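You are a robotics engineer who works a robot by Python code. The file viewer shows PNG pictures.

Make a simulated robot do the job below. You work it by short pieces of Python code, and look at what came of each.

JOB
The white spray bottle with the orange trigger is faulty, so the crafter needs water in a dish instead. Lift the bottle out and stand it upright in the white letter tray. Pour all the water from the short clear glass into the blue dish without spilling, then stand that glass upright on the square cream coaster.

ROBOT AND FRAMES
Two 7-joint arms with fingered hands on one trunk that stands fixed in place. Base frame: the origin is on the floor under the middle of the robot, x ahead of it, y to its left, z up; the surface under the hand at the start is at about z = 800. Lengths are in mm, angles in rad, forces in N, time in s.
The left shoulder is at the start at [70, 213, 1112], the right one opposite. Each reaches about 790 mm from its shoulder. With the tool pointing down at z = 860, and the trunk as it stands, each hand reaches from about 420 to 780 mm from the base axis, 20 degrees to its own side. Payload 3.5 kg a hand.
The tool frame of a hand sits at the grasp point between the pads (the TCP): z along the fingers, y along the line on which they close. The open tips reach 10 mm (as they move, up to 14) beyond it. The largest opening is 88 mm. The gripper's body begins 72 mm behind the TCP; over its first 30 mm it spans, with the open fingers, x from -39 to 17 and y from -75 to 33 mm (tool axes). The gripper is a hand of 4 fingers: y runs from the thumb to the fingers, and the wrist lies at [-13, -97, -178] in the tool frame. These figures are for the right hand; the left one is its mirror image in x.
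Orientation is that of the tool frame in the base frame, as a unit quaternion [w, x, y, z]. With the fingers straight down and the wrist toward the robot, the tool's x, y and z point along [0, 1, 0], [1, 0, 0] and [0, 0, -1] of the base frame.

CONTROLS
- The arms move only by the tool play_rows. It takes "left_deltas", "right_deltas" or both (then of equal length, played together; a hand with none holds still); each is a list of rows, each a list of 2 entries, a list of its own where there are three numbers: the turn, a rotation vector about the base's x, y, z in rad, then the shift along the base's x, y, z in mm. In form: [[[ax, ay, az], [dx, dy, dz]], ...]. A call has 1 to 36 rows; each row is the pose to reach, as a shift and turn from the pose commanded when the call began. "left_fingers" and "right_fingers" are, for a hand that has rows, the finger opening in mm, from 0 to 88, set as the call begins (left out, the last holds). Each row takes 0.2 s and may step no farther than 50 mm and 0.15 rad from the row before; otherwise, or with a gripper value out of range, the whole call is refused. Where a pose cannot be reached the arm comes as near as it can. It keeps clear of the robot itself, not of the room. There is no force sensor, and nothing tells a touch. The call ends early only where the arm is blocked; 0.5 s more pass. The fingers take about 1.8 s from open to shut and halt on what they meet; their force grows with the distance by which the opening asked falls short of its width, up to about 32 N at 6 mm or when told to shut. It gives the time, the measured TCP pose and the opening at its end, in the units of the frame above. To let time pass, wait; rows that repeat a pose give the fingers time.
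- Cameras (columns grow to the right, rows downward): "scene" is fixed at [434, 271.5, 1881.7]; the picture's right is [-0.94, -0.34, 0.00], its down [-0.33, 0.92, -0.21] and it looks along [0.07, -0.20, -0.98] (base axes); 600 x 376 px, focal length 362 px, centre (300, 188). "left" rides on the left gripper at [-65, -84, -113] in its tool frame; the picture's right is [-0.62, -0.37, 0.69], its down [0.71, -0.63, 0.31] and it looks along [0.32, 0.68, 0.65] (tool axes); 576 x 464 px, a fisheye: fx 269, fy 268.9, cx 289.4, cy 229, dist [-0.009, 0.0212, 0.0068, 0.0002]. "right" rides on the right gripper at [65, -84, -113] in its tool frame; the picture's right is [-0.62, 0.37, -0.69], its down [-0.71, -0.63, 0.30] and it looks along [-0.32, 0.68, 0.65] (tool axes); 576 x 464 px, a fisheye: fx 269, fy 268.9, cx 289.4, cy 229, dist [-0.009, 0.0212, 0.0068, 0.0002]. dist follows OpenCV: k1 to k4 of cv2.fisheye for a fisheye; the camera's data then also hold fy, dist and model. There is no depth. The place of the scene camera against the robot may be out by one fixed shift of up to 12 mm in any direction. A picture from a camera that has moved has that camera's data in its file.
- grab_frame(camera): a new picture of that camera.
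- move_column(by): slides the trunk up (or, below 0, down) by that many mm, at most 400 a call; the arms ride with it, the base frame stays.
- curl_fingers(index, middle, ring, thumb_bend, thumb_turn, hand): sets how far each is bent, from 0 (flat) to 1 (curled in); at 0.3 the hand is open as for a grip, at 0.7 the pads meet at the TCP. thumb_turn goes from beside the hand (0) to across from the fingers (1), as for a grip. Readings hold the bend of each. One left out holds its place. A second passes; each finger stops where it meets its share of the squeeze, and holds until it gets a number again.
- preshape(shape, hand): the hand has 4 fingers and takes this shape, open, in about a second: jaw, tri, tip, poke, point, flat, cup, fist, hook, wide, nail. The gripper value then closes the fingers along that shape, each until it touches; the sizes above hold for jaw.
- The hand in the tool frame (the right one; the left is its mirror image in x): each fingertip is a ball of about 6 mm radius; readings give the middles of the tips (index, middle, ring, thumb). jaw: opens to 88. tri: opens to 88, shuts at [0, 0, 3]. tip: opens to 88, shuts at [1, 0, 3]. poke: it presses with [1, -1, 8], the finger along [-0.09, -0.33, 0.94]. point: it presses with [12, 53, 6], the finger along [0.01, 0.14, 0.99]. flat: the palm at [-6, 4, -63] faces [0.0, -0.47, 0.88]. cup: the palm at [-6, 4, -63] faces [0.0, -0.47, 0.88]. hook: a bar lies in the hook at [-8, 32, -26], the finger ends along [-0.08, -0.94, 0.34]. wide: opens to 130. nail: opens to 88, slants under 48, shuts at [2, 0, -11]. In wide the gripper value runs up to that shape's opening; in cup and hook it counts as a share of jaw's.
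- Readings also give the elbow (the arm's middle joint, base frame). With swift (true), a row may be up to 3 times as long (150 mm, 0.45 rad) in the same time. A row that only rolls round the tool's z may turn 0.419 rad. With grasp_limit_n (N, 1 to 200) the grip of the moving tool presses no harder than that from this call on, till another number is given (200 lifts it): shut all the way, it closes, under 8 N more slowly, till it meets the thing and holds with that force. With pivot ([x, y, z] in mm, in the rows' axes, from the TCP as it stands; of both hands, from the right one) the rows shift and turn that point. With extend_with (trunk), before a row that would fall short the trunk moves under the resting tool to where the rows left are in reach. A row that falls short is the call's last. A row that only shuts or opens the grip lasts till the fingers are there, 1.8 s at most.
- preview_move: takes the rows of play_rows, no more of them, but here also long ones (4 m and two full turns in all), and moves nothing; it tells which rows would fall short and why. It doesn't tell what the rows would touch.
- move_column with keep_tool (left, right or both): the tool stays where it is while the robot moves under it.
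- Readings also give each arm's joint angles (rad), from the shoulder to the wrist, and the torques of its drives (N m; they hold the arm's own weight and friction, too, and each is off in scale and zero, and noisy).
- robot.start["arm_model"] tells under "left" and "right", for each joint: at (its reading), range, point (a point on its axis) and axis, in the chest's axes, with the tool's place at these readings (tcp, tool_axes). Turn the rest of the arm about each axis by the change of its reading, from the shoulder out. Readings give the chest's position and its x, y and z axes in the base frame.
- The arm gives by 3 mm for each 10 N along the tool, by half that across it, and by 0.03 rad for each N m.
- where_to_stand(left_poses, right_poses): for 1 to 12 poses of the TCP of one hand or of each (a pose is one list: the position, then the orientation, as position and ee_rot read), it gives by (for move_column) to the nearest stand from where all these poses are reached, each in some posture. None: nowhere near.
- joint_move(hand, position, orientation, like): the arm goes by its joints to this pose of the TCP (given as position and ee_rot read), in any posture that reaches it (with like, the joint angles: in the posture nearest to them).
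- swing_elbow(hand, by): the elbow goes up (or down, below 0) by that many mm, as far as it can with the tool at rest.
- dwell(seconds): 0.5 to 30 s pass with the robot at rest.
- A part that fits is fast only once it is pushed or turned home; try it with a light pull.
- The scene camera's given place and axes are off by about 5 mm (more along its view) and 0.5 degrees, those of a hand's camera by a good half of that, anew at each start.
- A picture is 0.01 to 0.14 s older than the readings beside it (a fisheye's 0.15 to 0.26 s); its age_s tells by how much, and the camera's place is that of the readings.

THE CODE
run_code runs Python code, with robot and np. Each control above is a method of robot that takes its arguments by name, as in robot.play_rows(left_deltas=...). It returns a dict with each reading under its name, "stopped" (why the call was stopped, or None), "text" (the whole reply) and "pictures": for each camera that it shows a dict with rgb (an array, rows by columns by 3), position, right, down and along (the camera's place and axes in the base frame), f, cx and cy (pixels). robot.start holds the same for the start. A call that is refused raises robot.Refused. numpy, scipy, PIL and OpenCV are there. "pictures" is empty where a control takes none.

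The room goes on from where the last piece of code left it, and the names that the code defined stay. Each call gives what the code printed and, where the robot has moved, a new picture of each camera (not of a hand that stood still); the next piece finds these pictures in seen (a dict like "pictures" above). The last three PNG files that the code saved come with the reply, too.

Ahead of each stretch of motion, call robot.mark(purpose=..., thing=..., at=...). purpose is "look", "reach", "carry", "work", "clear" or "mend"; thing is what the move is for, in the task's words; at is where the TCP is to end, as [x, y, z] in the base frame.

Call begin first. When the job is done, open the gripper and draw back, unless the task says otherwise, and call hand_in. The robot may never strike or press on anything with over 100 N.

Request:
begin()

```text
The code runs in /workdir/runs/start0.
time_s: 0.0
left_position: [453.8, 261.4, 1114.1]
left_ee_rot: [-0.001, 0.706, 0.708, -0.001]
left_grip_width: 87.5
left_shape: jaw
left_bend: [0.3, 0.3, 0.3, 0.3, 0.97]
left_fingertips: [[-5.0, 49.3, 2.4], [9.2, 49.9, 2.6], [23.3, 49.6, 0.4], [-0.1, -50.1, 1.3]]
left_joint angles: [2.745, 0.918, 1.031, 2.026, 1.337, -0.232, -0.52]
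left_joint torques: [7.82, -5.29, 4.46, -3.05, -0.45, 0.31, 0.02]
left_elbow: [163.0, 431.2, 1287.9]
right_position: [520.7, -211.6, 1181.3]
right_ee_rot: [0.0, 0.707, 0.707, 0.0]
right_grip_width: 87.4
right_shape: jaw
right_bend: [0.3, 0.3, 0.3, 0.3, 0.97]
right_fingertips: [[5.5, 49.2, 2.7], [-8.4, 49.9, 2.5], [-23.9, 50.5, -0.3], [0.2, -49.0, 1.7]]
right_joint angles: [2.965, 0.318, 0.41, 1.676, 0.641, -0.62, -0.339]
right_joint torques: [8.78, -1.78, 2.53, -5.49, -0.31, 0.31, -0.01]
right_elbow: [144.5, -294.3, 1386.9]
trunk travel left (down, up): [-675.0, 165.0]
chest position: [2.2, -0.0, 1111.5]
chest axes: [[1.0, 0.0, -0.0024], [0.0, 1.0, -0.0005], [0.0024, 0.0005, 1.0]]
at 0 s; pictures: scene, right, left
```

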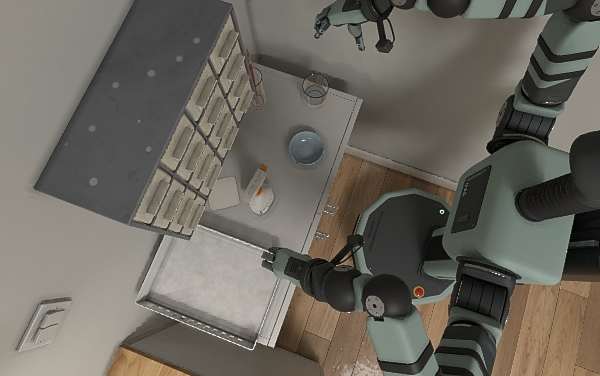

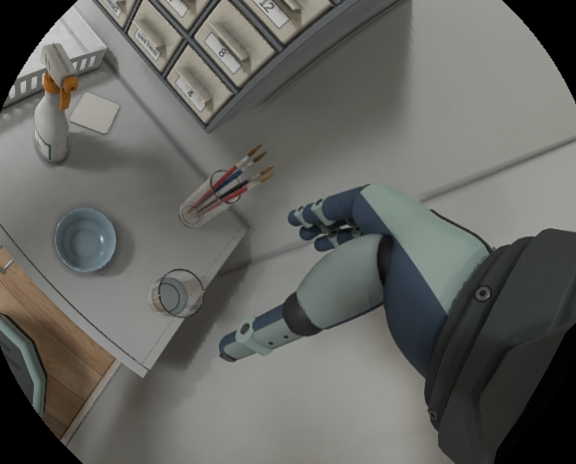

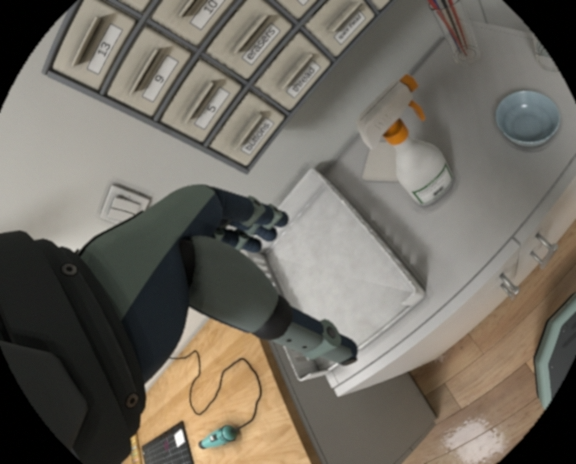

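```python
import cv2, numpy as np
from PIL import Image
S=robot.start
print(S.keys())
for k,p in S['pictures'].items():
    print(k,{a:(np.round(b,4).tolist() if a!='rgb' and not isinstance(b,str) else (b.shape if a=='rgb' else b)) for a,b in p.items()})
print(S['arm_model'])
def up(p,box,s,name):
    im=Image.fromarray(p['rgb']).crop(box); im=im.resize((im.width*s,im.height*s),Image.LANCZOS); im.save(name)
P0=S['pictures']
up(P0['scene'],(120,40,380,360),4,'a.png')
up(P0['right'],(0,20,300,400),3,'b.png')
up(P0['left'],(250,0,576,400),3,'c.png')
```

```text
dict_keys(['stopped', 'text', 'time_s', 'left_position', 'left_ee_rot', 'left_grip_width', 'left_shape', 'left_bend', 'left_fingertips', 'left_joint angles', 'left_joint torques', 'left_elbow', 'right_position', 'right_ee_rot', 'right_grip_width', 'right_shape', 'right_bend', 'right_fingertips', 'right_joint angles', 'right_joint torques', 'right_elbow', 'trunk travel left (down, up)', 'chest position', 'chest axes', 'pictures', 'arm_model'])
scene {'position': [434.0, 271.5, 1881.7], 'right': [-0.9394, -0.3428, 0.0], 'down': [-0.3348, 0.9176, -0.2141], 'along': [0.0734, -0.2011, -0.9768], 'f': 362.1, 'cx': 300.0, 'cy': 188.0, 'age_s': 0.091, 'rgb': (376, 600, 3)}
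right {'position': [436.9, -145.9, 1296.0], 'right': [0.3695, -0.6206, 0.6916], 'down': [-0.6302, -0.7143, -0.3043], 'along': [0.6828, -0.3234, -0.6551], 'f': 269.0, 'cx': 289.4, 'cy': 229.0, 'fy': 268.9, 'dist': [-0.009, 0.0212, 0.0068, 0.0002], 'model': 'fisheye', 'age_s': 0.212, 'rgb': (464, 576, 3)}
left {'position': [369.5, 197.3, 1228.4], 'right': [-0.3682, -0.6212, -0.6918], 'down': [-0.6308, 0.7135, -0.3051], 'along': [0.6831, 0.324, -0.6546], 'f': 269.0, 'cx': 289.4, 'cy': 229.0, 'fy': 268.9, 'dist': [-0.009, 0.0212, 0.0068, 0.0002], 'model': 'fisheye', 'age_s': 0.185, 'rgb': (464, 576, 3)}
{'left': {'at': [2.74523, 0.91752, 1.03132, 2.0258, 1.33762, -0.23213, -0.51993], 'range': [[-1.15192, 2.96706], [-0.40143, 2.56563], [-2.56563, 2.56563], [0.03491, 2.51327], [-1.46608, 1.46608], [-2.00713, 2.00713], [-3.00197, 3.00197]], 'point': [[67.4, 144.8, 0.4], [67.4, 212.3, 0.4], [88.0, 282.6, 50.2], [157.5, 431.5, 178.7], [296.7, 264.3, 230.0], [350.7, 272.6, 182.6], [384.0, 272.7, 138.9]], 'axis': [[0.0, -1.0, -0.0005], [-0.9234, -0.0002, 0.3838], [-0.2333, -0.7938, -0.5617], [0.6356, 0.3126, -0.7058], [0.533, 0.4837, 0.6942], [0.3964, -0.8676, 0.3002], [-0.6049, -0.0009, 0.7963]], 'slides': [False, False, False, False, False, False, False], 'tcp': [448.3, 260.2, 5.2], 'tool_axes': [[-0.0009, 1.0, 0.0004], [1.0, 0.0009, 0.0039], [0.0038, 0.0004, -1.0]]}, 'right': {'at': [2.96584, 0.31678, 0.41033, 1.67639, 0.64088, -0.61942, -0.3379], 'range': [[-1.15192, 2.96706], [-0.40143, 2.56563], [-2.56563, 2.56563], [0.03491, 2.51327], [-1.46608, 1.46608], [-2.00713, 2.00713], [-3.00197, 3.00197]], 'point': [[67.4, -146.0, 0.2], [67.4, -213.5, 0.2], [81.9, -241.1, 83.1], [142.5, -294.6, 275.3], [350.0, -211.6, 272.4], [417.1, -225.5, 249.5], [450.4, -225.5, 205.7]], 'axis': [[0.0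, -1.0, -0.0005], [0.985, 0.0001, -0.1726], [0.164, -0.312, 0.9358], [-0.3437, 0.8712, 0.3507], [-0.2605, 0.2703, -0.9269], [-0.264, -0.9434, -0.2009], [0.605, 0.0003, -0.7963]], 'slides': [False, False, False, False, False, False, False], 'tcp': [514.7, -212.8, 72.1], 'tool_axes': [[0.0, 1.0, 0.0004], [1.0, 0.0, 0.0039], [0.0039, 0.0004, -1.0]]}}
at 0 s; pictures: a.png, b.png, c.png
```

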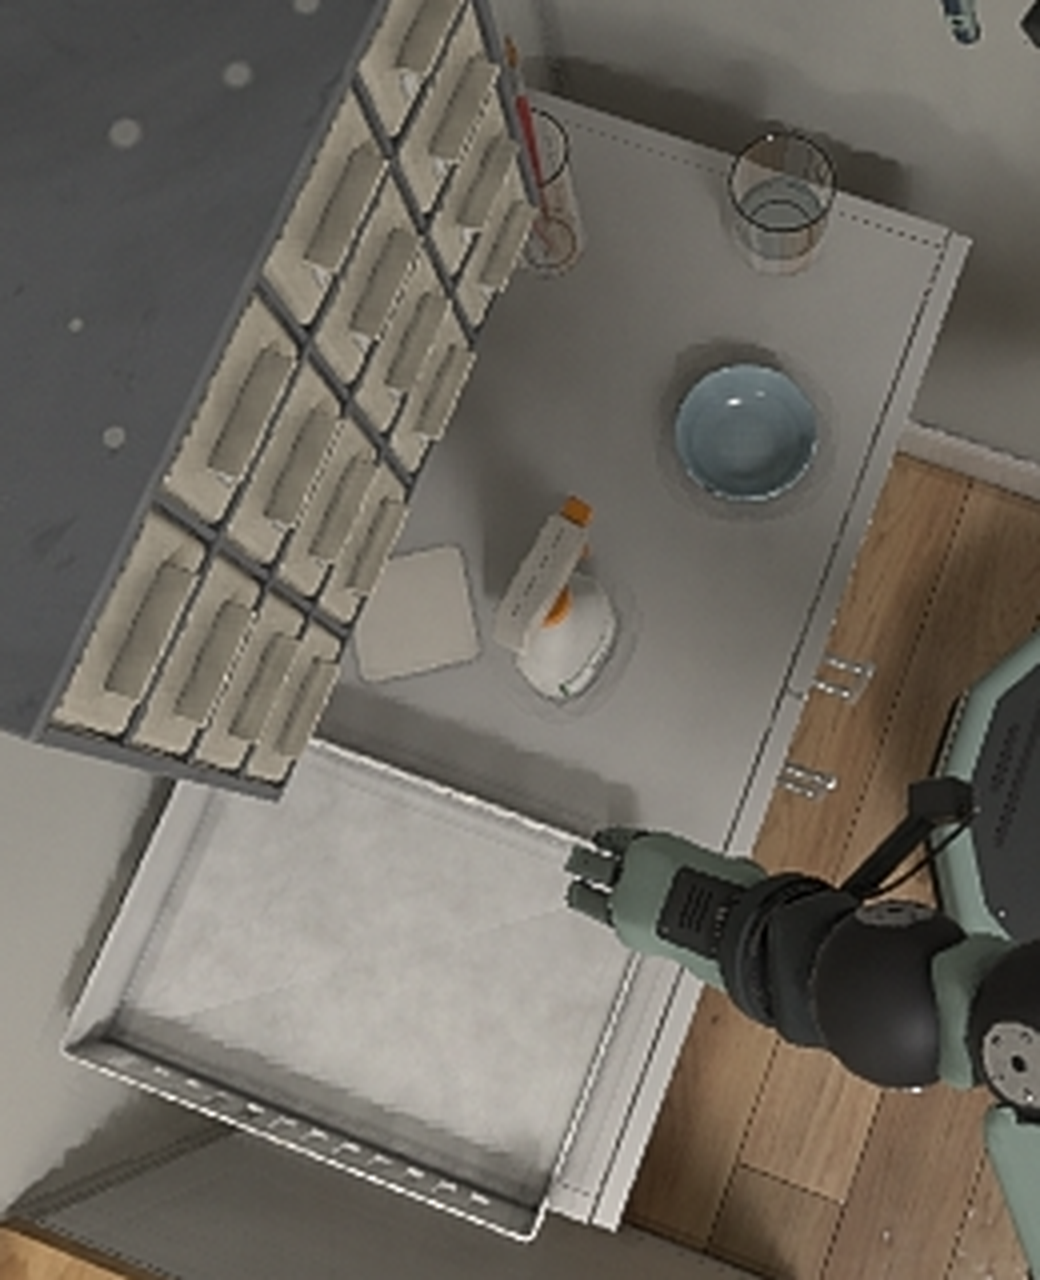

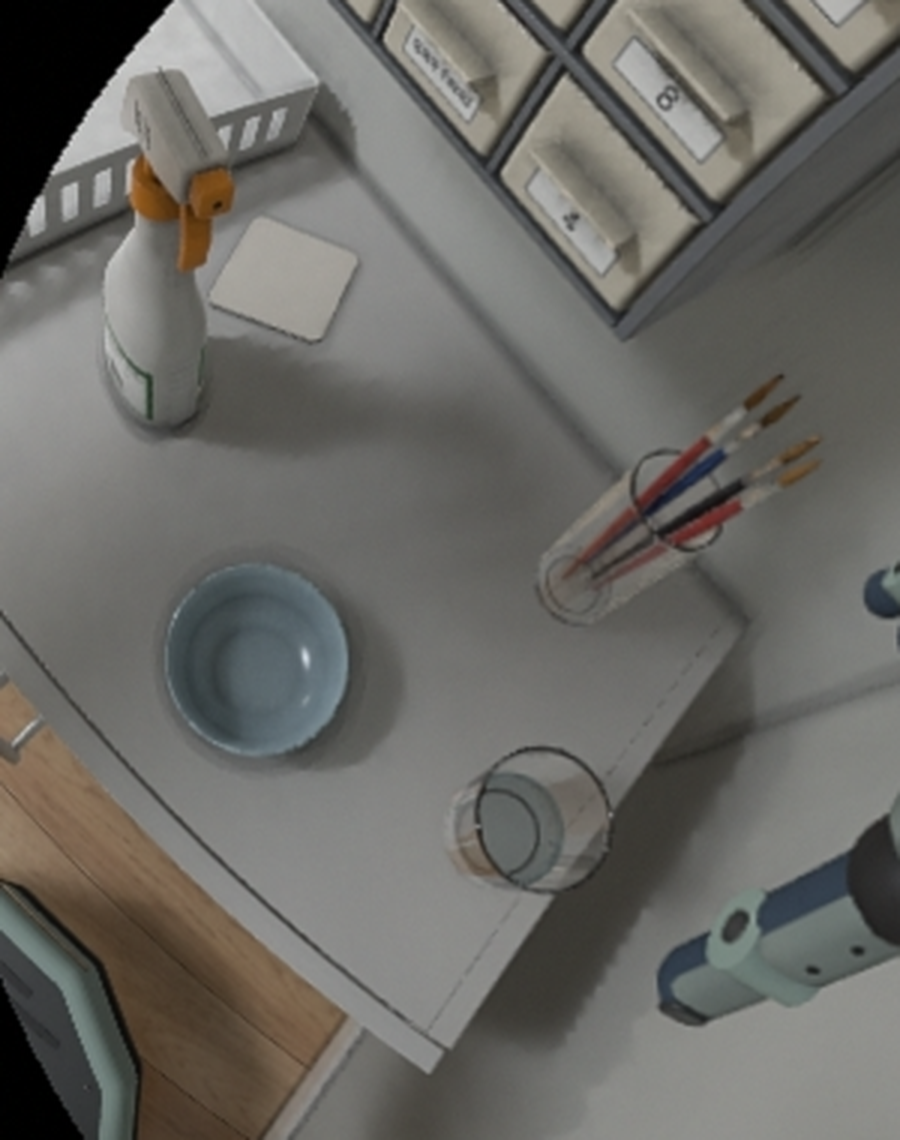

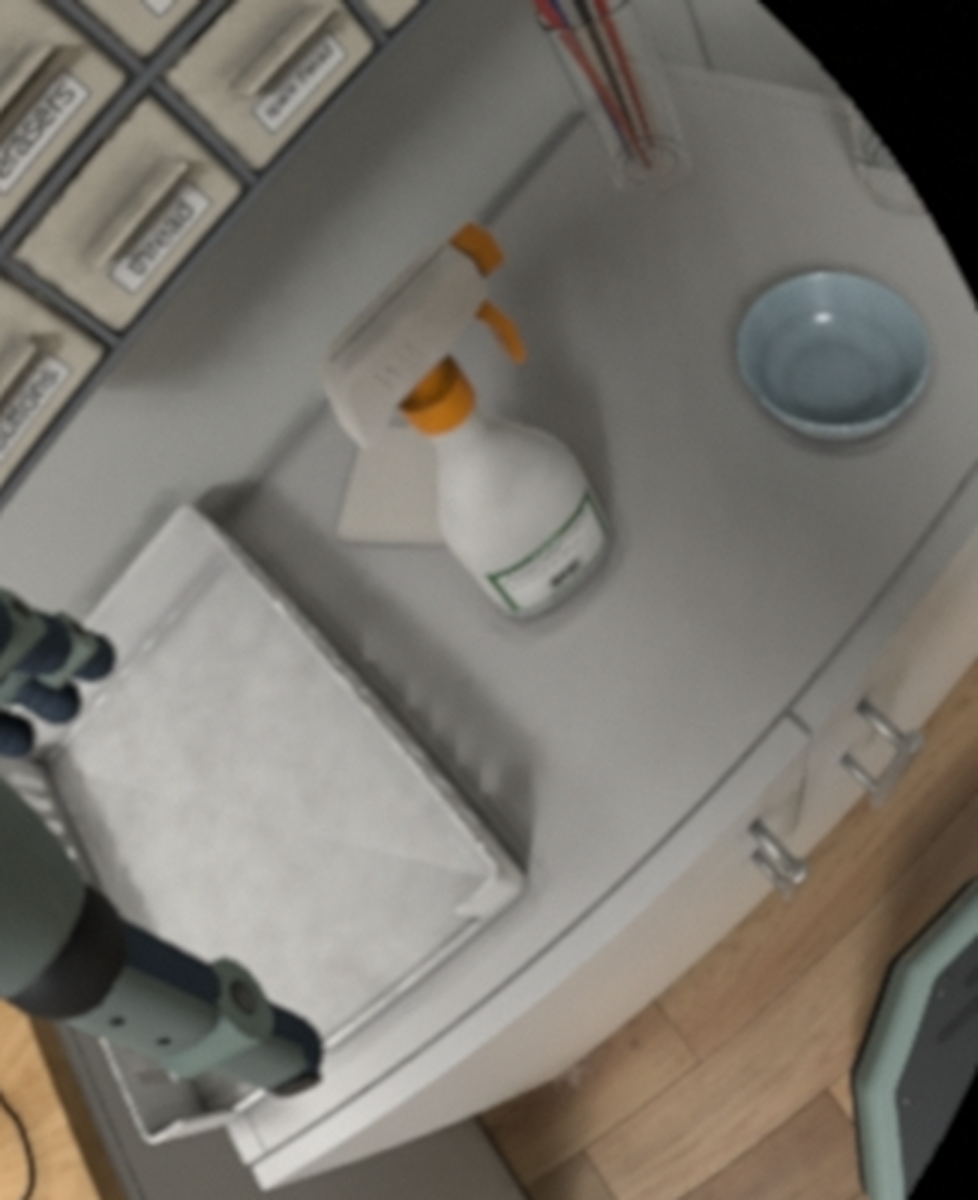

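```python
from scipy.spatial.transform import Rotation as Rot
from scipy.optimize import least_squares
np.set_printoptions(precision=3,suppress=True,linewidth=160)
def ray(p,u,v):
    x=(u-p['cx'])/p['f']; y=(v-p['cy'])/p.get('fy',p['f'])
    if p.get('model')=='fisheye':
        rd=np.hypot(x,y); k=p['dist']; th=rd
        for _ in range(20):
            f=th*(1+k[0]*th**2+k[1]*th**4+k[2]*th**6+k[3]*th**8)-rd
            df=1+3*k[0]*th**2+5*k[1]*th**4+7*k[2]*th**6+9*k[3]*th**8
            th-=f/df
        d=np.array([np.sin(th)*x/max(rd,1e-9),np.sin(th)*y/max(rd,1e-9),np.cos(th)])
    else: d=np.array([x,y,1.])
    R=np.array([p['right'],p['down'],p['along']]).T
    d=R@d
    return np.array(p['position'],float),d/np.linalg.norm(d)
def proj(p,X):
    X=np.atleast_2d(np.array(X,float))
    R=np.array([p['right'],p['down'],p['along']])
    c=(X-np.array(p['position']))@R.T
    if p.get('model')=='fisheye':
        r=np.hypot(c[:,0],c[:,1]); th=np.arctan2(r,c[:,2]); k=p['dist']
        rd=th*(1+k[0]*th**2+k[1]*th**4+k[2]*th**6+k[3]*th**8)
        x=rd*c[:,0]/np.maximum(r,1e-9); y=rd*c[:,1]/np.maximum(r,1e-9)
    else: x=c[:,0]/c[:,2]; y=c[:,1]/c[:,2]
    return np.c_[p['cx']+p['f']*x,p['cy']+p.get('fy',p['f'])*y]
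def onz(p,u,v,z):
    o,d=ray(p,u,v); return o+d*(z-o[2])/d[2]
def tri(obs):
    A=np.zeros((3,3));b=np.zeros(3)
    for p,u,v in obs:
        o,d=ray(p,u,v); M=np.eye(3)-np.outer(d,d); A+=M;b+=M@o
    X=np.linalg.solve(A,b)
    return X,[np.round(proj(p,X)[0]-[u,v],1).tolist() for p,u,v in obs]
sc,rc,lc=P0['scene'],P0['right'],P0['left']
A=lambda u,v:(sc,120+u/4-.5,40+v/4-.5)
B=lambda u,v:(rc,0+u/3-.5,20+v/3-.5)
C=lambda u,v:(lc,250+u/3-.5,0+v/3-.5)
print('dish rim',tri([A(747,432),B(257,659),C(833,352)]))
print('glass rim',tri([A(782,181),B(544,819)]))
print('glass base',tri([A(778,235),B(497,833)]))
print('nozzle',tri([A(577,507),B(214,190),C(482,247)]))
print('coaster c1',tri([A(362,683),B(259,215)]))
print('coaster c2',tri([A(482,657),B(207,300)]))
print('coaster c3',tri([A(459,543),B(319,343)]))
print('coaster c1',tri([A(362,683),B(259,215),C(338,541)]))
print('table corner',tri([A(971,240),B(432,1074)]))
print('table corner in',tri([A(950,232),B(447,1050)]))
print('table corner L',tri([A(617,1230),C(265,1190)]))
print('tray corner',tri([B(319,80),C(188,505)]))
print('tray corner near L',tri([A(530,1241),C(152,1142)]))
print('brush glass base',tri([A(551,243),B(575,585),C(650,160)]))
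print('cabinet corner',tri([A(535,205),B(622,338)]))
print('cabinet corner L',tri([A(280,798),(lc,248,172)]))
print('cabinet top L',tri([A(28,738),(lc,45,73)]))
```

```text
dish rim (array([539.494, -66.777, 837.983]), [[-0.7, 0.1], [-1.0, 1.2], [-0.2, -0.7]])
glass rim (array([ 571.338, -233.494,  911.512]), [[0.1, 0.1], [0.2, -0.1]])
glass base (array([ 572.286, -234.118,  826.116]), [[-0.2, -0.3], [-0.6, 0.2]])
nozzle (array([ 601.649,   73.632, 1018.314]), [[-0.0, 0.4], [-0.8, 1.7], [-1.7, -1.4]])
coaster c1 (array([746.454, 206.18 , 807.288]), [[-0.4, -0.4], [-0.8, 0.2]])
coaster c2 (array([669.757, 157.063, 809.831]), [[-0.7, -0.6], [-1.3, 0.4]])
coaster c3 (array([717.206,  82.136, 812.278]), [[-0.2, -0.2], [-0.5, 0.2]])
coaster c1 (array([746.264, 205.931, 805.302]), [[-0.2, -0.4], [-0.9, 0.9], [-1.0, -0.3]])
table corner (array([ 430.733, -289.606,  810.686]), [[-1.2, -0.4], [-1.2, 1.8]])
table corner in (array([ 448.121, -286.196,  819.524]), [[-1.0, -0.5], [-1.3, 1.5]])
table corner L (array([430.524, 501.288, 792.911]), [[-0.6, -0.5], [0.2, 1.1]])
tray corner (array([814.942, 256.292, 872.901]), [[-0.8, 1.2], [-1.3, -0.6]])
tray corner near L (array([481.735, 513.814, 856.748]), [[-0.4, -0.5], [0.1, 0.9]])
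brush glass base (array([ 739.997, -168.53 ,  820.839]), [[-0.4, -0.3], [-0.6, -0.2], [0.6, 0.0]])
cabinet corner (array([ 691.876,  -93.687, 1052.052]), [[-0.2, -0.5], [-1.1, 0.0]])
cabinet corner L (array([ 692.439,  297.076, 1051.734]), [[0.0, -0.7], [-0.4, 1.0]])
cabinet top L (array([ 697.334,  300.201, 1345.886]), [[0.0, -0.3], [-0.2, 0.4]])
at 0 s; pictures: none, as the robot has not moved
```

```python
from PIL import ImageDraw
def zoom(p,box,s,name,pts=None,lines=None,grid=10,gain=1.0):
    im=Image.fromarray(np.clip(p['rgb'].astype(float)*gain,0,255).astype('uint8')).crop(box); im=im.resize((im.width*s,im.height*s),Image.BICUBIC)
    d=ImageDraw.Draw(im)
    if grid:
        for u in range((box[0]//grid+1)*grid,box[2],grid):
            x=(u-box[0]+.5)*s; d.line([x,0,x,6],fill=(255,255,0)); d.text((x+2,6),str(u),fill=(255,255,0))
        for v in range((box[1]//grid+1)*grid,box[3],grid):
            y=(v-box[1]+.5)*s; d.line([0,y,6,y],fill=(255,255,0)); d.text((8,y-5),str(v),fill=(255,255,0))
    f=lambda q:((q[0]-box[0]+.5)*s,(q[1]-box[1]+.5)*s)
    if lines:
        for L,c in lines:
            d.line([f(q) for q in proj(p,L)],fill=c,width=1)
    if pts is not None:
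        for q in proj(p,pts):
            x,y=f(q); d.ellipse([x-2,y-2,x+2,y+2],outline=(255,0,0))
    im.save(name); return im
zoom(sc,(200,150,300,230),10,'a.png',gain=1.2)
zoom(rc,(15,30,135,175),7,'b.png',gain=1.4)
zoom(lc,(345,60,475,220),7,'c.png',gain=1.3)
```

```text
at 0 s; pictures: a.png, b.png, c.png
```

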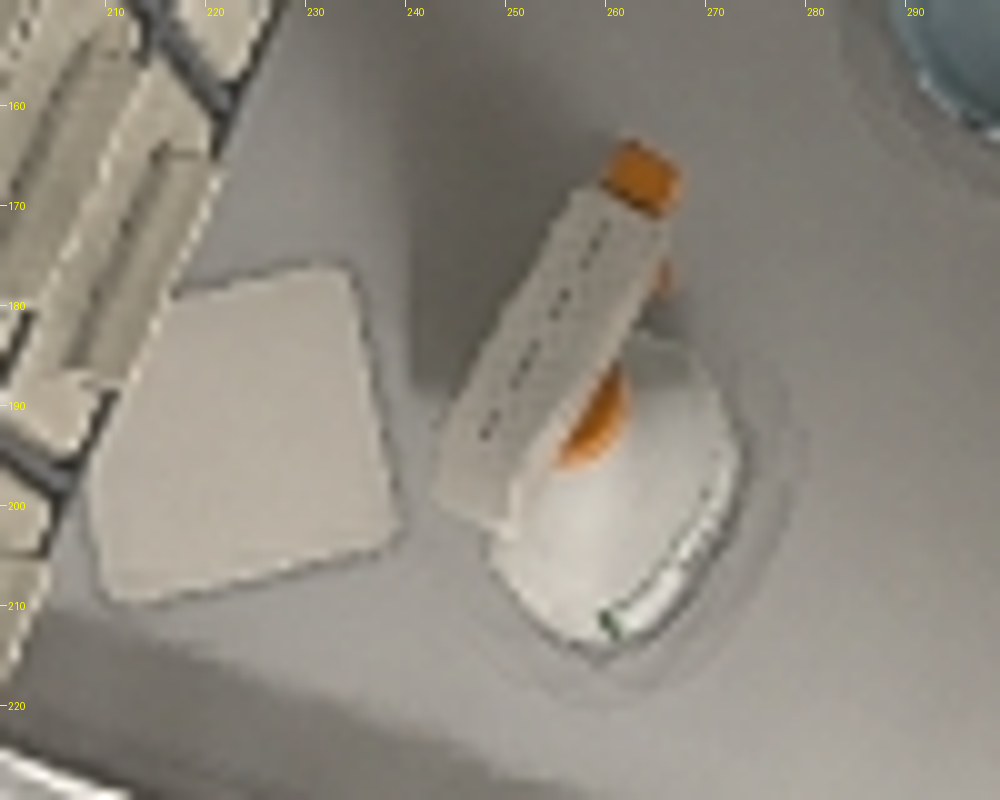

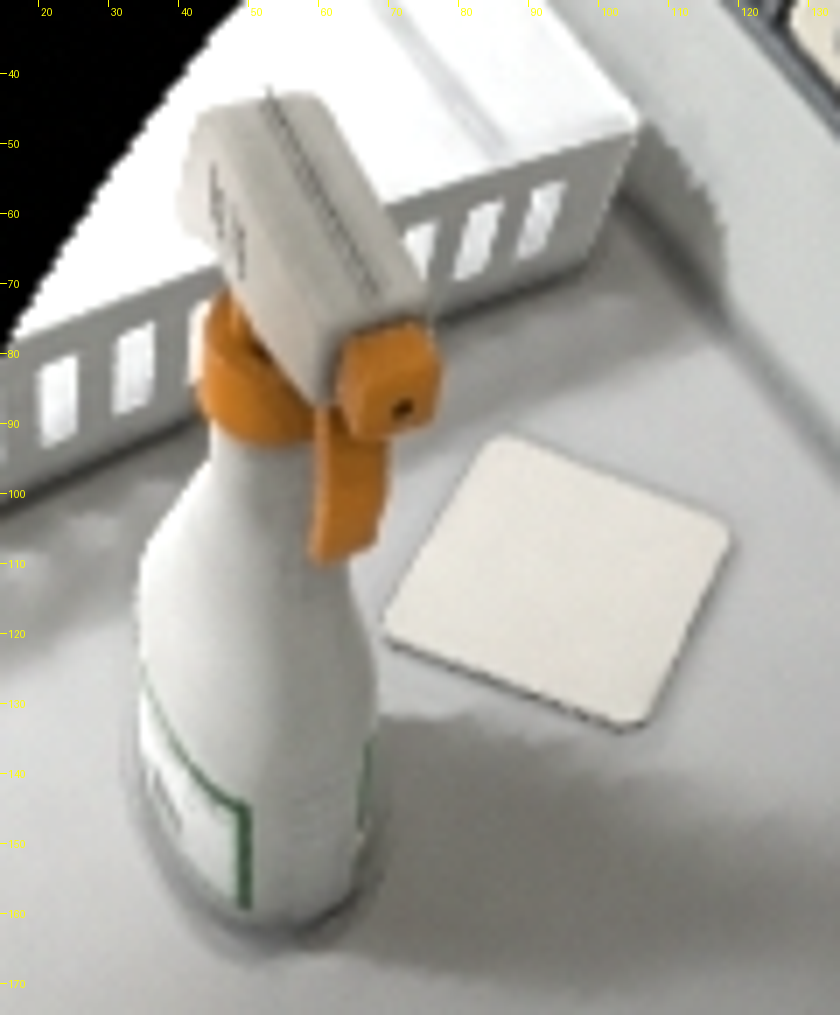

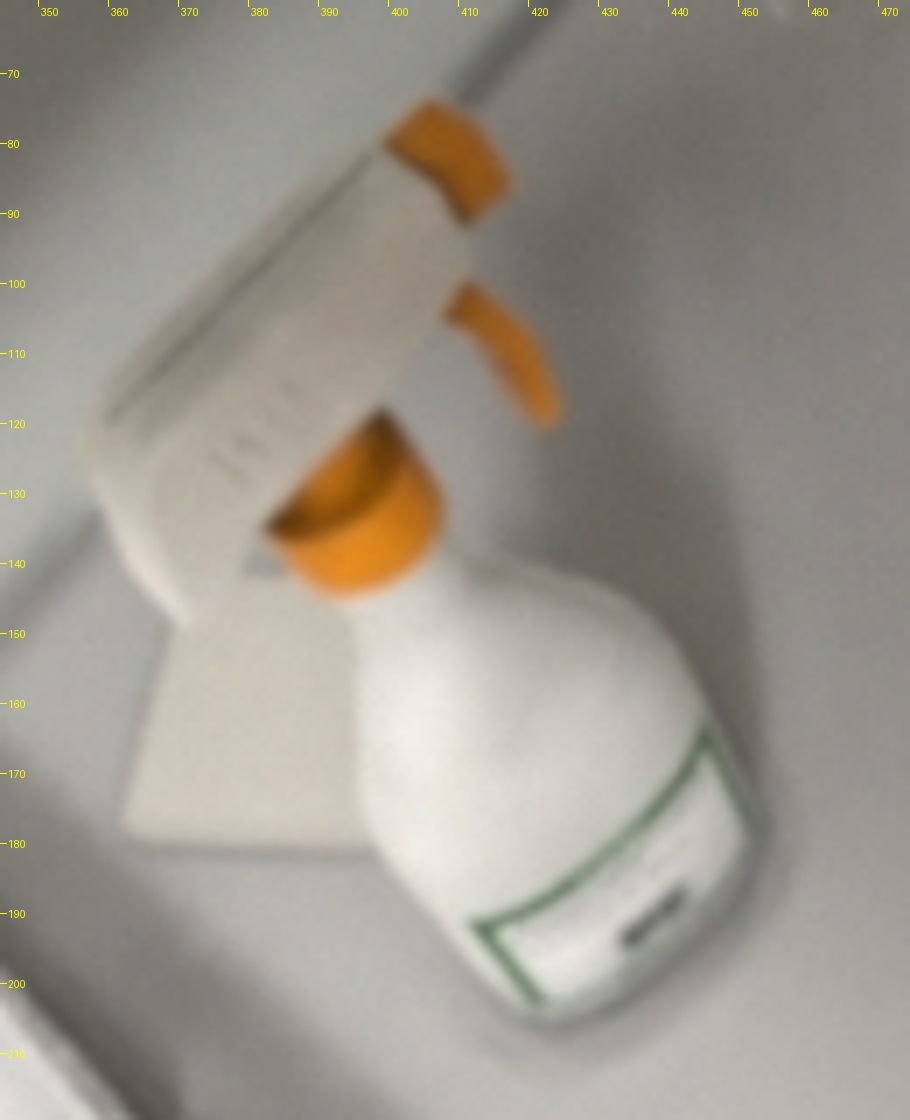

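```python
print('seam front',tri([(sc,260.2,171.5),(rc,68.5,71.5),(lc,398,81)]))
print('seam back',tri([(sc,247.8,193.5),(rc,52.7,42.5),(lc,359.5,120)]))
print('label top right',tri([(rc,49.5,144.5),(lc,445.5,164.5)]))
print('label top left',tri([(sc,260,211),(lc,413,192)]))
print('trigger tip',tri([(rc,63.5,108),(lc,423,119.5)]))
print('collar',tri([(sc,256.5,189),(rc,52,82),(lc,395,131)]))
print('tail',tri([(sc,247,202),(lc,369,146)]))
for z in (800,805,810):
    print(z,'coaster',[onz(sc,*q,z) for q in [(210,210.5),(240,203),(234,175)]],[onz(rc,*q,z) for q in [(85.5,90.5),(68,120),(105.5,135),(120.5,105)]], onz(lc,360.5,180,z))
def ell(cx,cy,z,a,b,ang=0,n=60):
    t=np.linspace(0,2*np.pi,n); c,s=np.cos(ang),np.sin(ang)
    x=a*np.cos(t);y=b*np.sin(t)
    return np.c_[cx+c*x-s*y,cy+s*x+c*y,np.full(n,z)]
bx,by,an=605,128,0.14
L=[(ell(bx,by,z,a,b,an),c) for z,a,b,c in [(805,28,43,'red'),(890,28,43,'blue'),(960,14,14,'green'),(990,16,16,'cyan')]]
zoom(sc,(200,150,300,230),10,'a.png',lines=L,gain=1.2)
zoom(rc,(15,30,135,175),7,'b.png',lines=L,gain=1.4)
zoom(lc,(345,60,475,220),7,'c.png',lines=L,gain=1.3)
```

```text
seam front (array([ 604.1  ,   87.296, 1027.733]), [[0.2, -1.2], [-1.1, 0.2], [-1.4, 1.4]])
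seam back (array([ 613.851,  150.109, 1023.944]), [[-0.5, -0.5], [-1.1, 0.2], [-0.0, 0.2]])
label top right (array([586.859,  95.523, 865.09 ]), [[-0.8, 1.2], [-1.3, -0.7]])
label top left (array([593.58 , 163.25 , 868.158]), [[0.1, -0.3], [-0.3, 0.4]])
trigger tip (array([603.229,  85.63 , 956.149]), [[-1.1, 1.7], [-1.9, -1.0]])
collar (array([606.36 , 125.538, 974.757]), [[-0.2, -0.0], [-0.2, 0.0], [0.2, -0.1]])
tail (array([614.379, 164.87 , 984.051]), [[0.2, -0.5], [-0.7, 0.9]])
800 coaster [array([746.551, 207.173, 800.   ]), array([670.155, 154.858, 800.   ]), array([720.46 ,  80.008, 800.   ])] [array([753.374, 213.213, 800.   ]), array([675.706, 162.145, 800.   ]), array([723.056,  85.586, 800.   ]), array([802.888, 135.9  , 800.   ])] [751.525 207.661 800.   ]
805 coaster [array([745.106, 207.471, 805.   ]), array([669.063, 155.398, 805.   ]), array([719.136,  80.893, 805.   ])] [array([750.183, 209.593, 805.   ]), array([673.299, 159.039, 805.   ]), array([720.171,  83.252, 805.   ]), array([799.199, 133.059, 805.   ])] [747.067 207.54  805.   ]
810 coaster [array([743.661, 207.768, 810.   ]), array([667.972, 155.937, 810.   ]), array([717.812,  81.778, 810.   ])] [array([746.993, 205.973, 810.   ]), array([670.892, 155.934, 810.   ]), array([717.286,  80.919, 810.   ]), array([795.509, 130.218, 810.   ])] [742.608 207.419 810.   ]
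at 0 s; pictures: a.png, b.png, c.png
```

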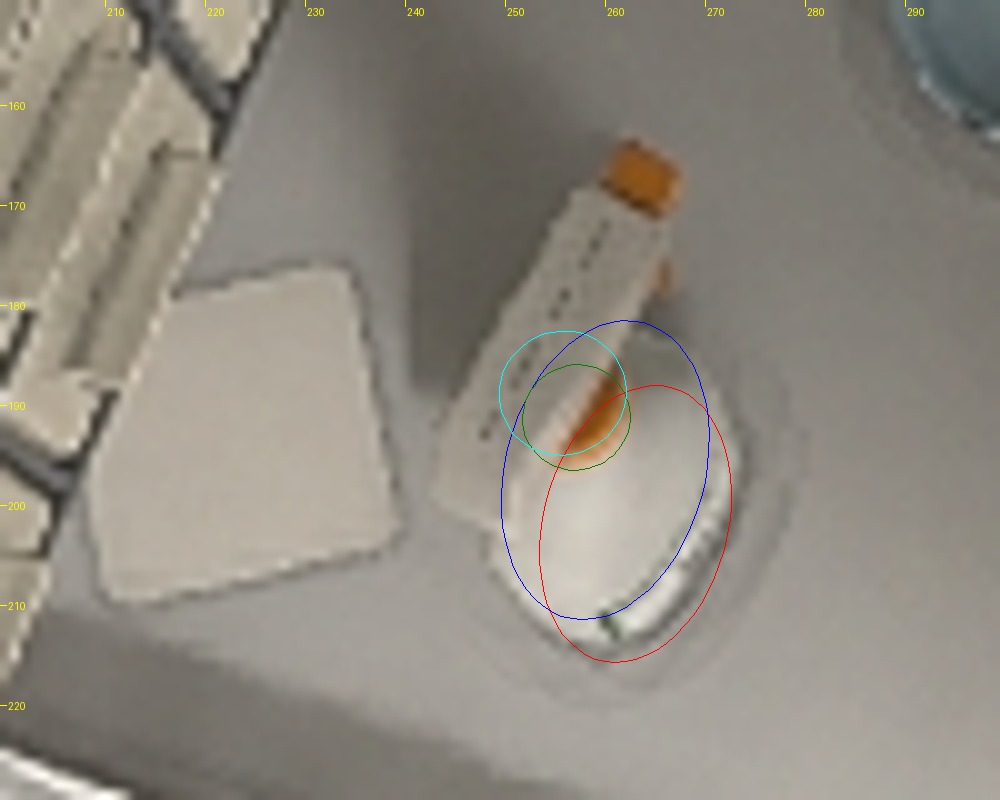

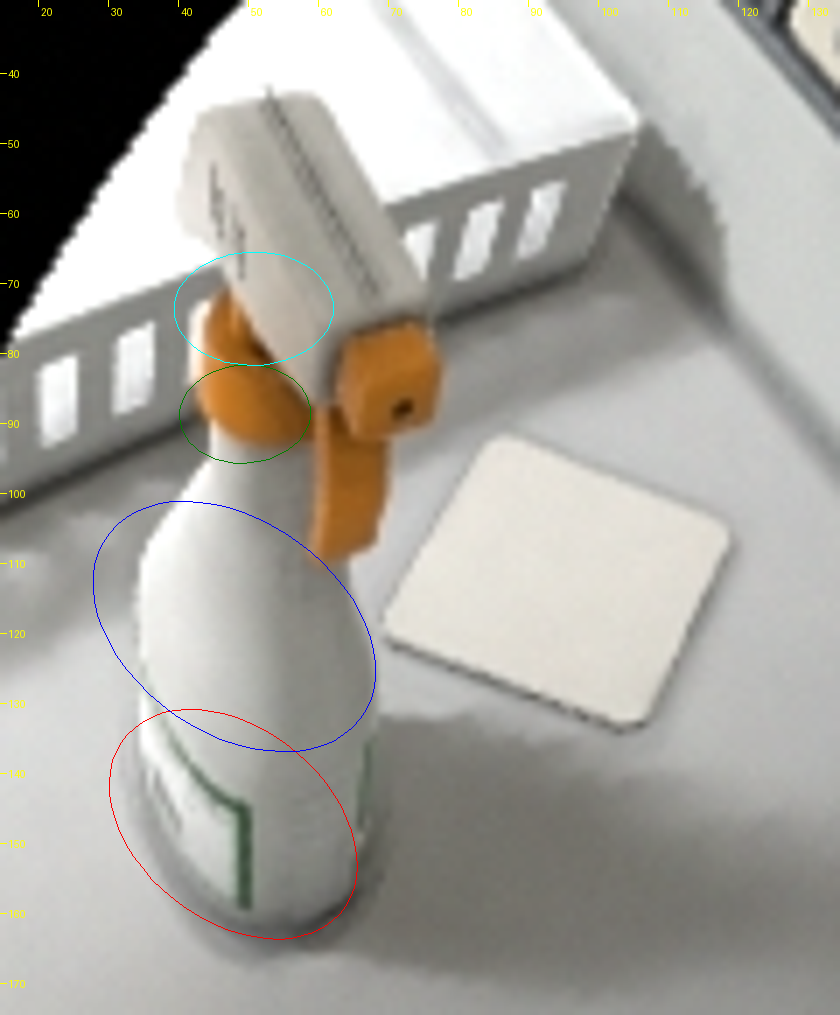

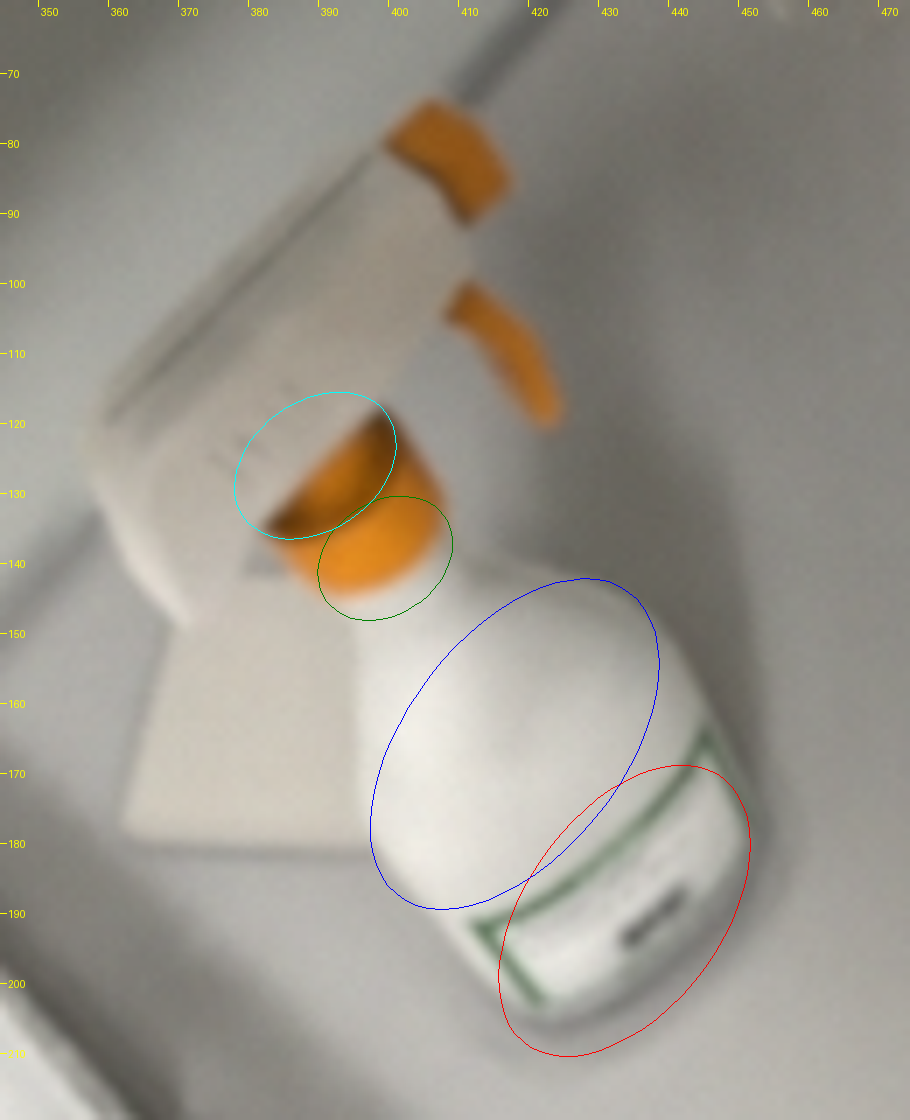

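```python
def cat(ims,name):
    W=sum(i.width for i in ims);H=max(i.height for i in ims); o=Image.new('RGB',(W,H)); x=0
    for i in ims: o.paste(i,(x,0)); x+=i.width
    o.save(name)
cat([zoom(sc,(290,62,340,118),12,'t.png',gain=1.4),zoom(rc,(140,258,215,328),10,'t.png',gain=1.6)],'a.png')
cat([zoom(sc,(280,122,335,175),9,'t.png',gain=1.4),zoom(rc,(45,198,125,280),7,'t.png',gain=1.6),zoom(lc,(488,82,568,155),7,'t.png',gain=1.5)],'b.png')
zoom(sc,(230,0,600,200),4,'c.png',gain=1.3,grid=20)
```

```text
at 0 s; pictures: t.png, b.png, c.png
```

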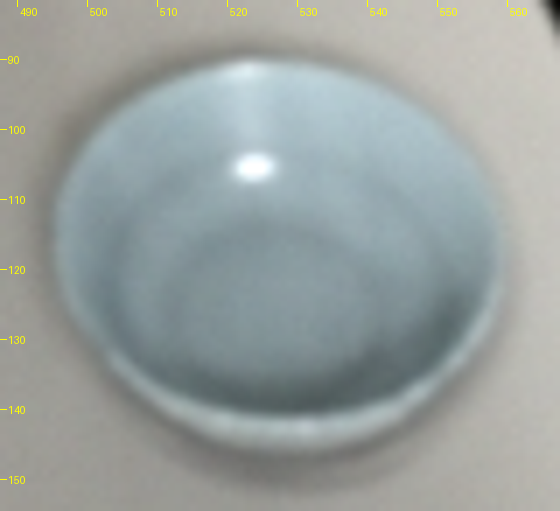

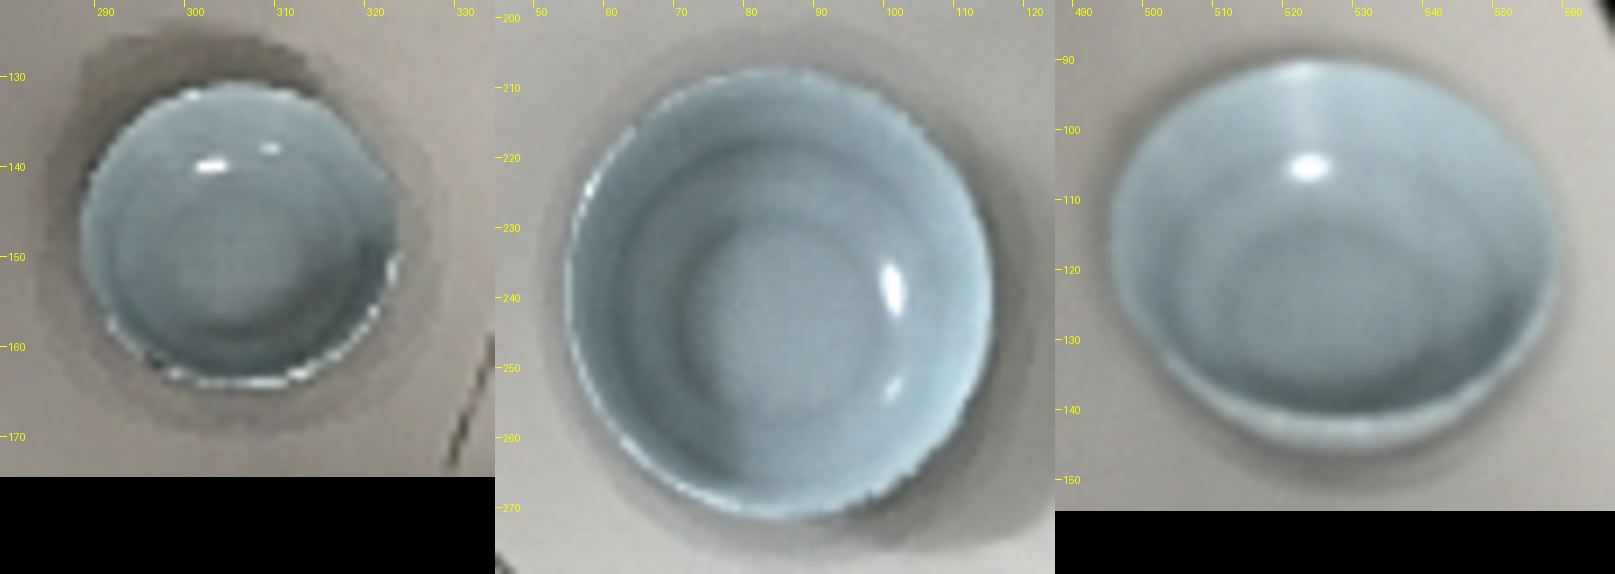

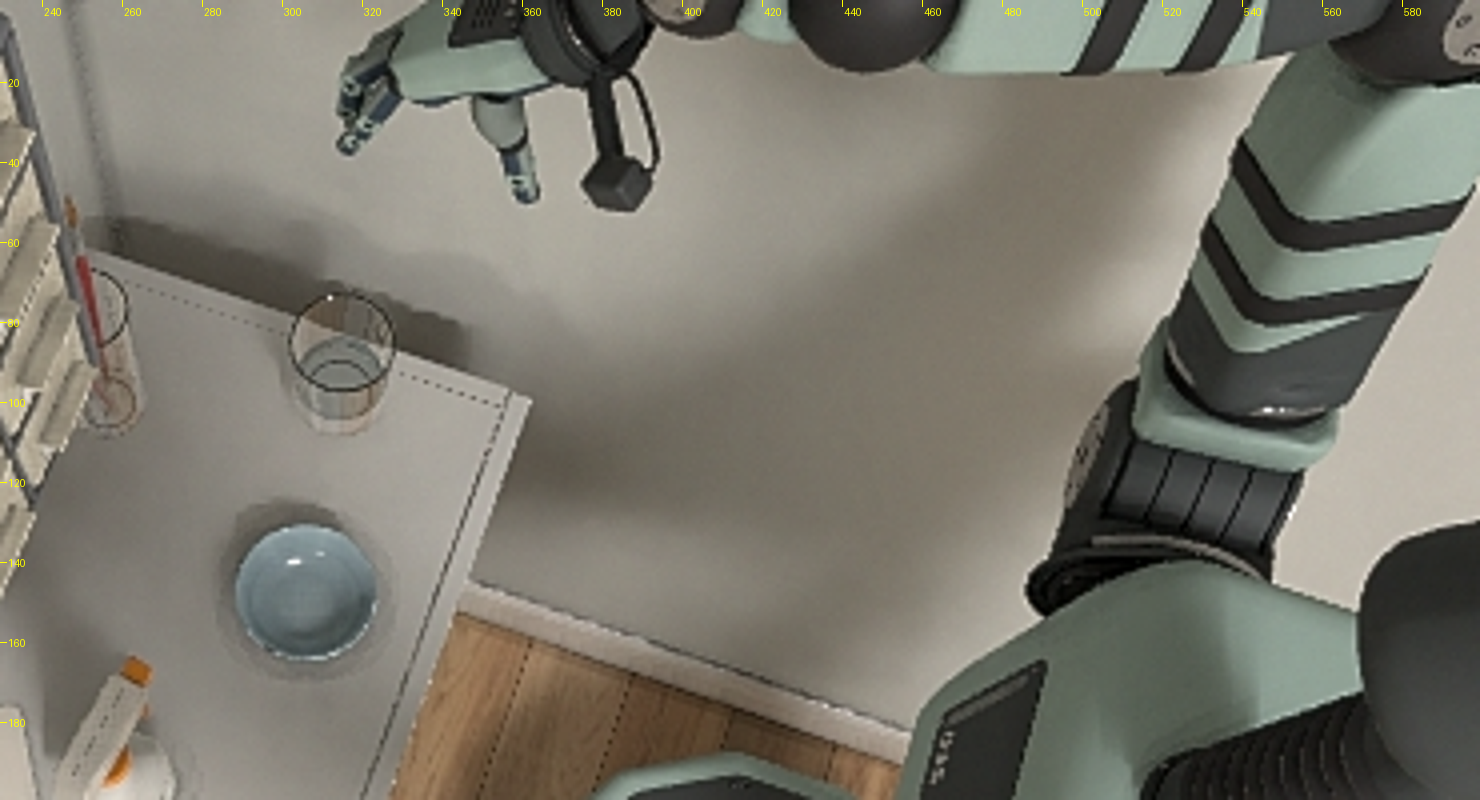

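View /workdir/runs/start0/a.png

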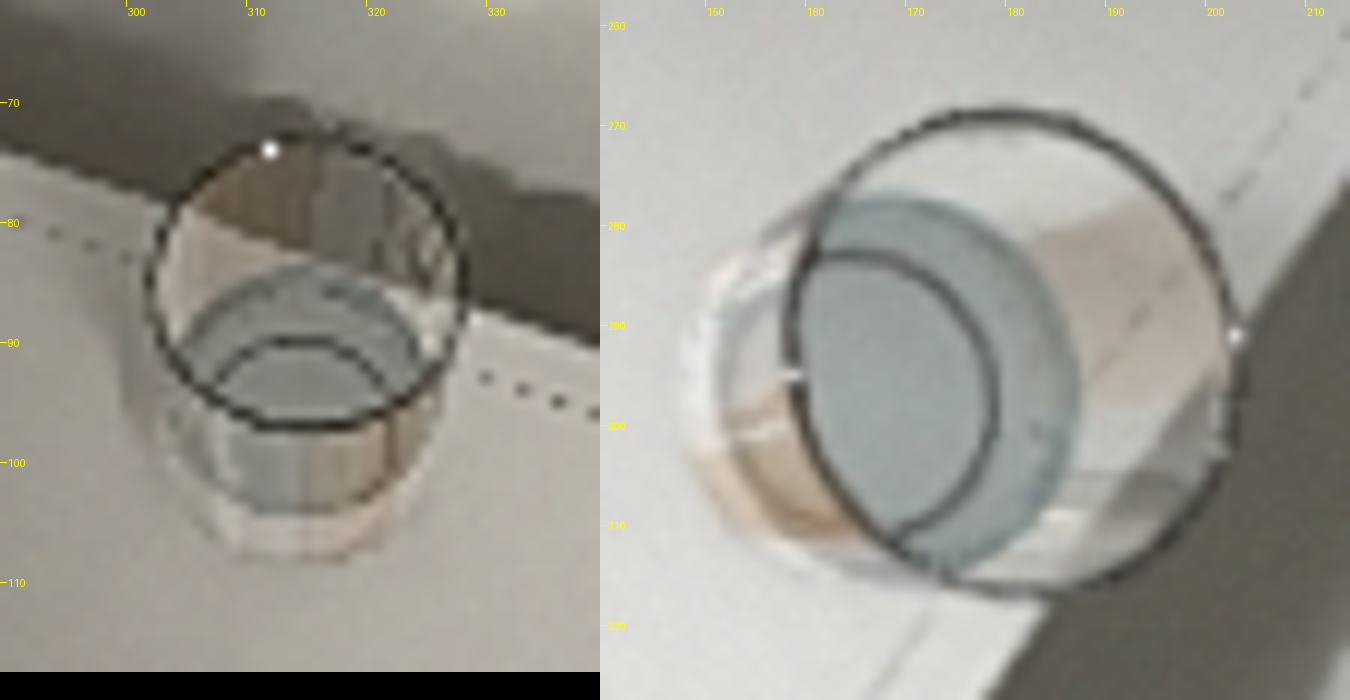

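```python
print('baseboard floor',onz(sc,345,152,0),onz(sc,453,190,0))
print('baseboard top',onz(sc,347,144.5,100),onz(sc,456,183,100))
def onplane(p,u,v,ax,val):
    o,d=ray(p,u,v); return o+d*(val-o[ax])/d[ax]
print('table back right corner',onz(rc,248,227.5,805))
for xw in (820,835,850):
    print(xw,'wall corner line',onplane(sc,259.5,60,0,xw),onplane(sc,248,5,0,xw),onplane(rc,225,273,0,xw),onplane(rc,570,141,0,xw))
def cat(ims,name):
    W=sum(i.width for i in ims);H=max(i.height for i in ims); o=Image.new('RGB',(W,H)); x=0
    for i in ims: o.paste(i,(x,0)); x+=i.width
    o.save(name)
zoom(lc,(30,0,400,190),4,'a.png',gain=1.3,grid=20)
zoom(rc,(90,0,420,140),4,'b.png',gain=1.4,grid=20)
zoom(sc,(120,20,270,250),5,'c.png',gain=1.4,grid=10)
```

```text
baseboard floor [ 414.192 -388.078    0.   ] [-192.049 -384.369    0.   ]
baseboard top [ 418.428 -395.09   100.   ] [-163.696 -389.803  100.   ]
table back right corner [ 842.901 -289.894  805.   ]
820 wall corner line [ 820.    -361.983  709.838] [ 820.    -357.963  993.562] [ 820.    -375.321  604.143] [ 820.    -378.147 1457.374]
835 wall corner line [ 835.    -386.6    664.299] [ 835.    -382.424  959.049] [ 835.    -384.303  577.054] [ 835.    -387.24  1463.692]
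850 wall corner line [ 850.    -411.218  618.761] [ 850.    -406.885  924.536] [ 850.    -393.286  549.964] [ 850.    -396.334 1470.011]
at 0 s; pictures: a.png, b.png, c.png
```

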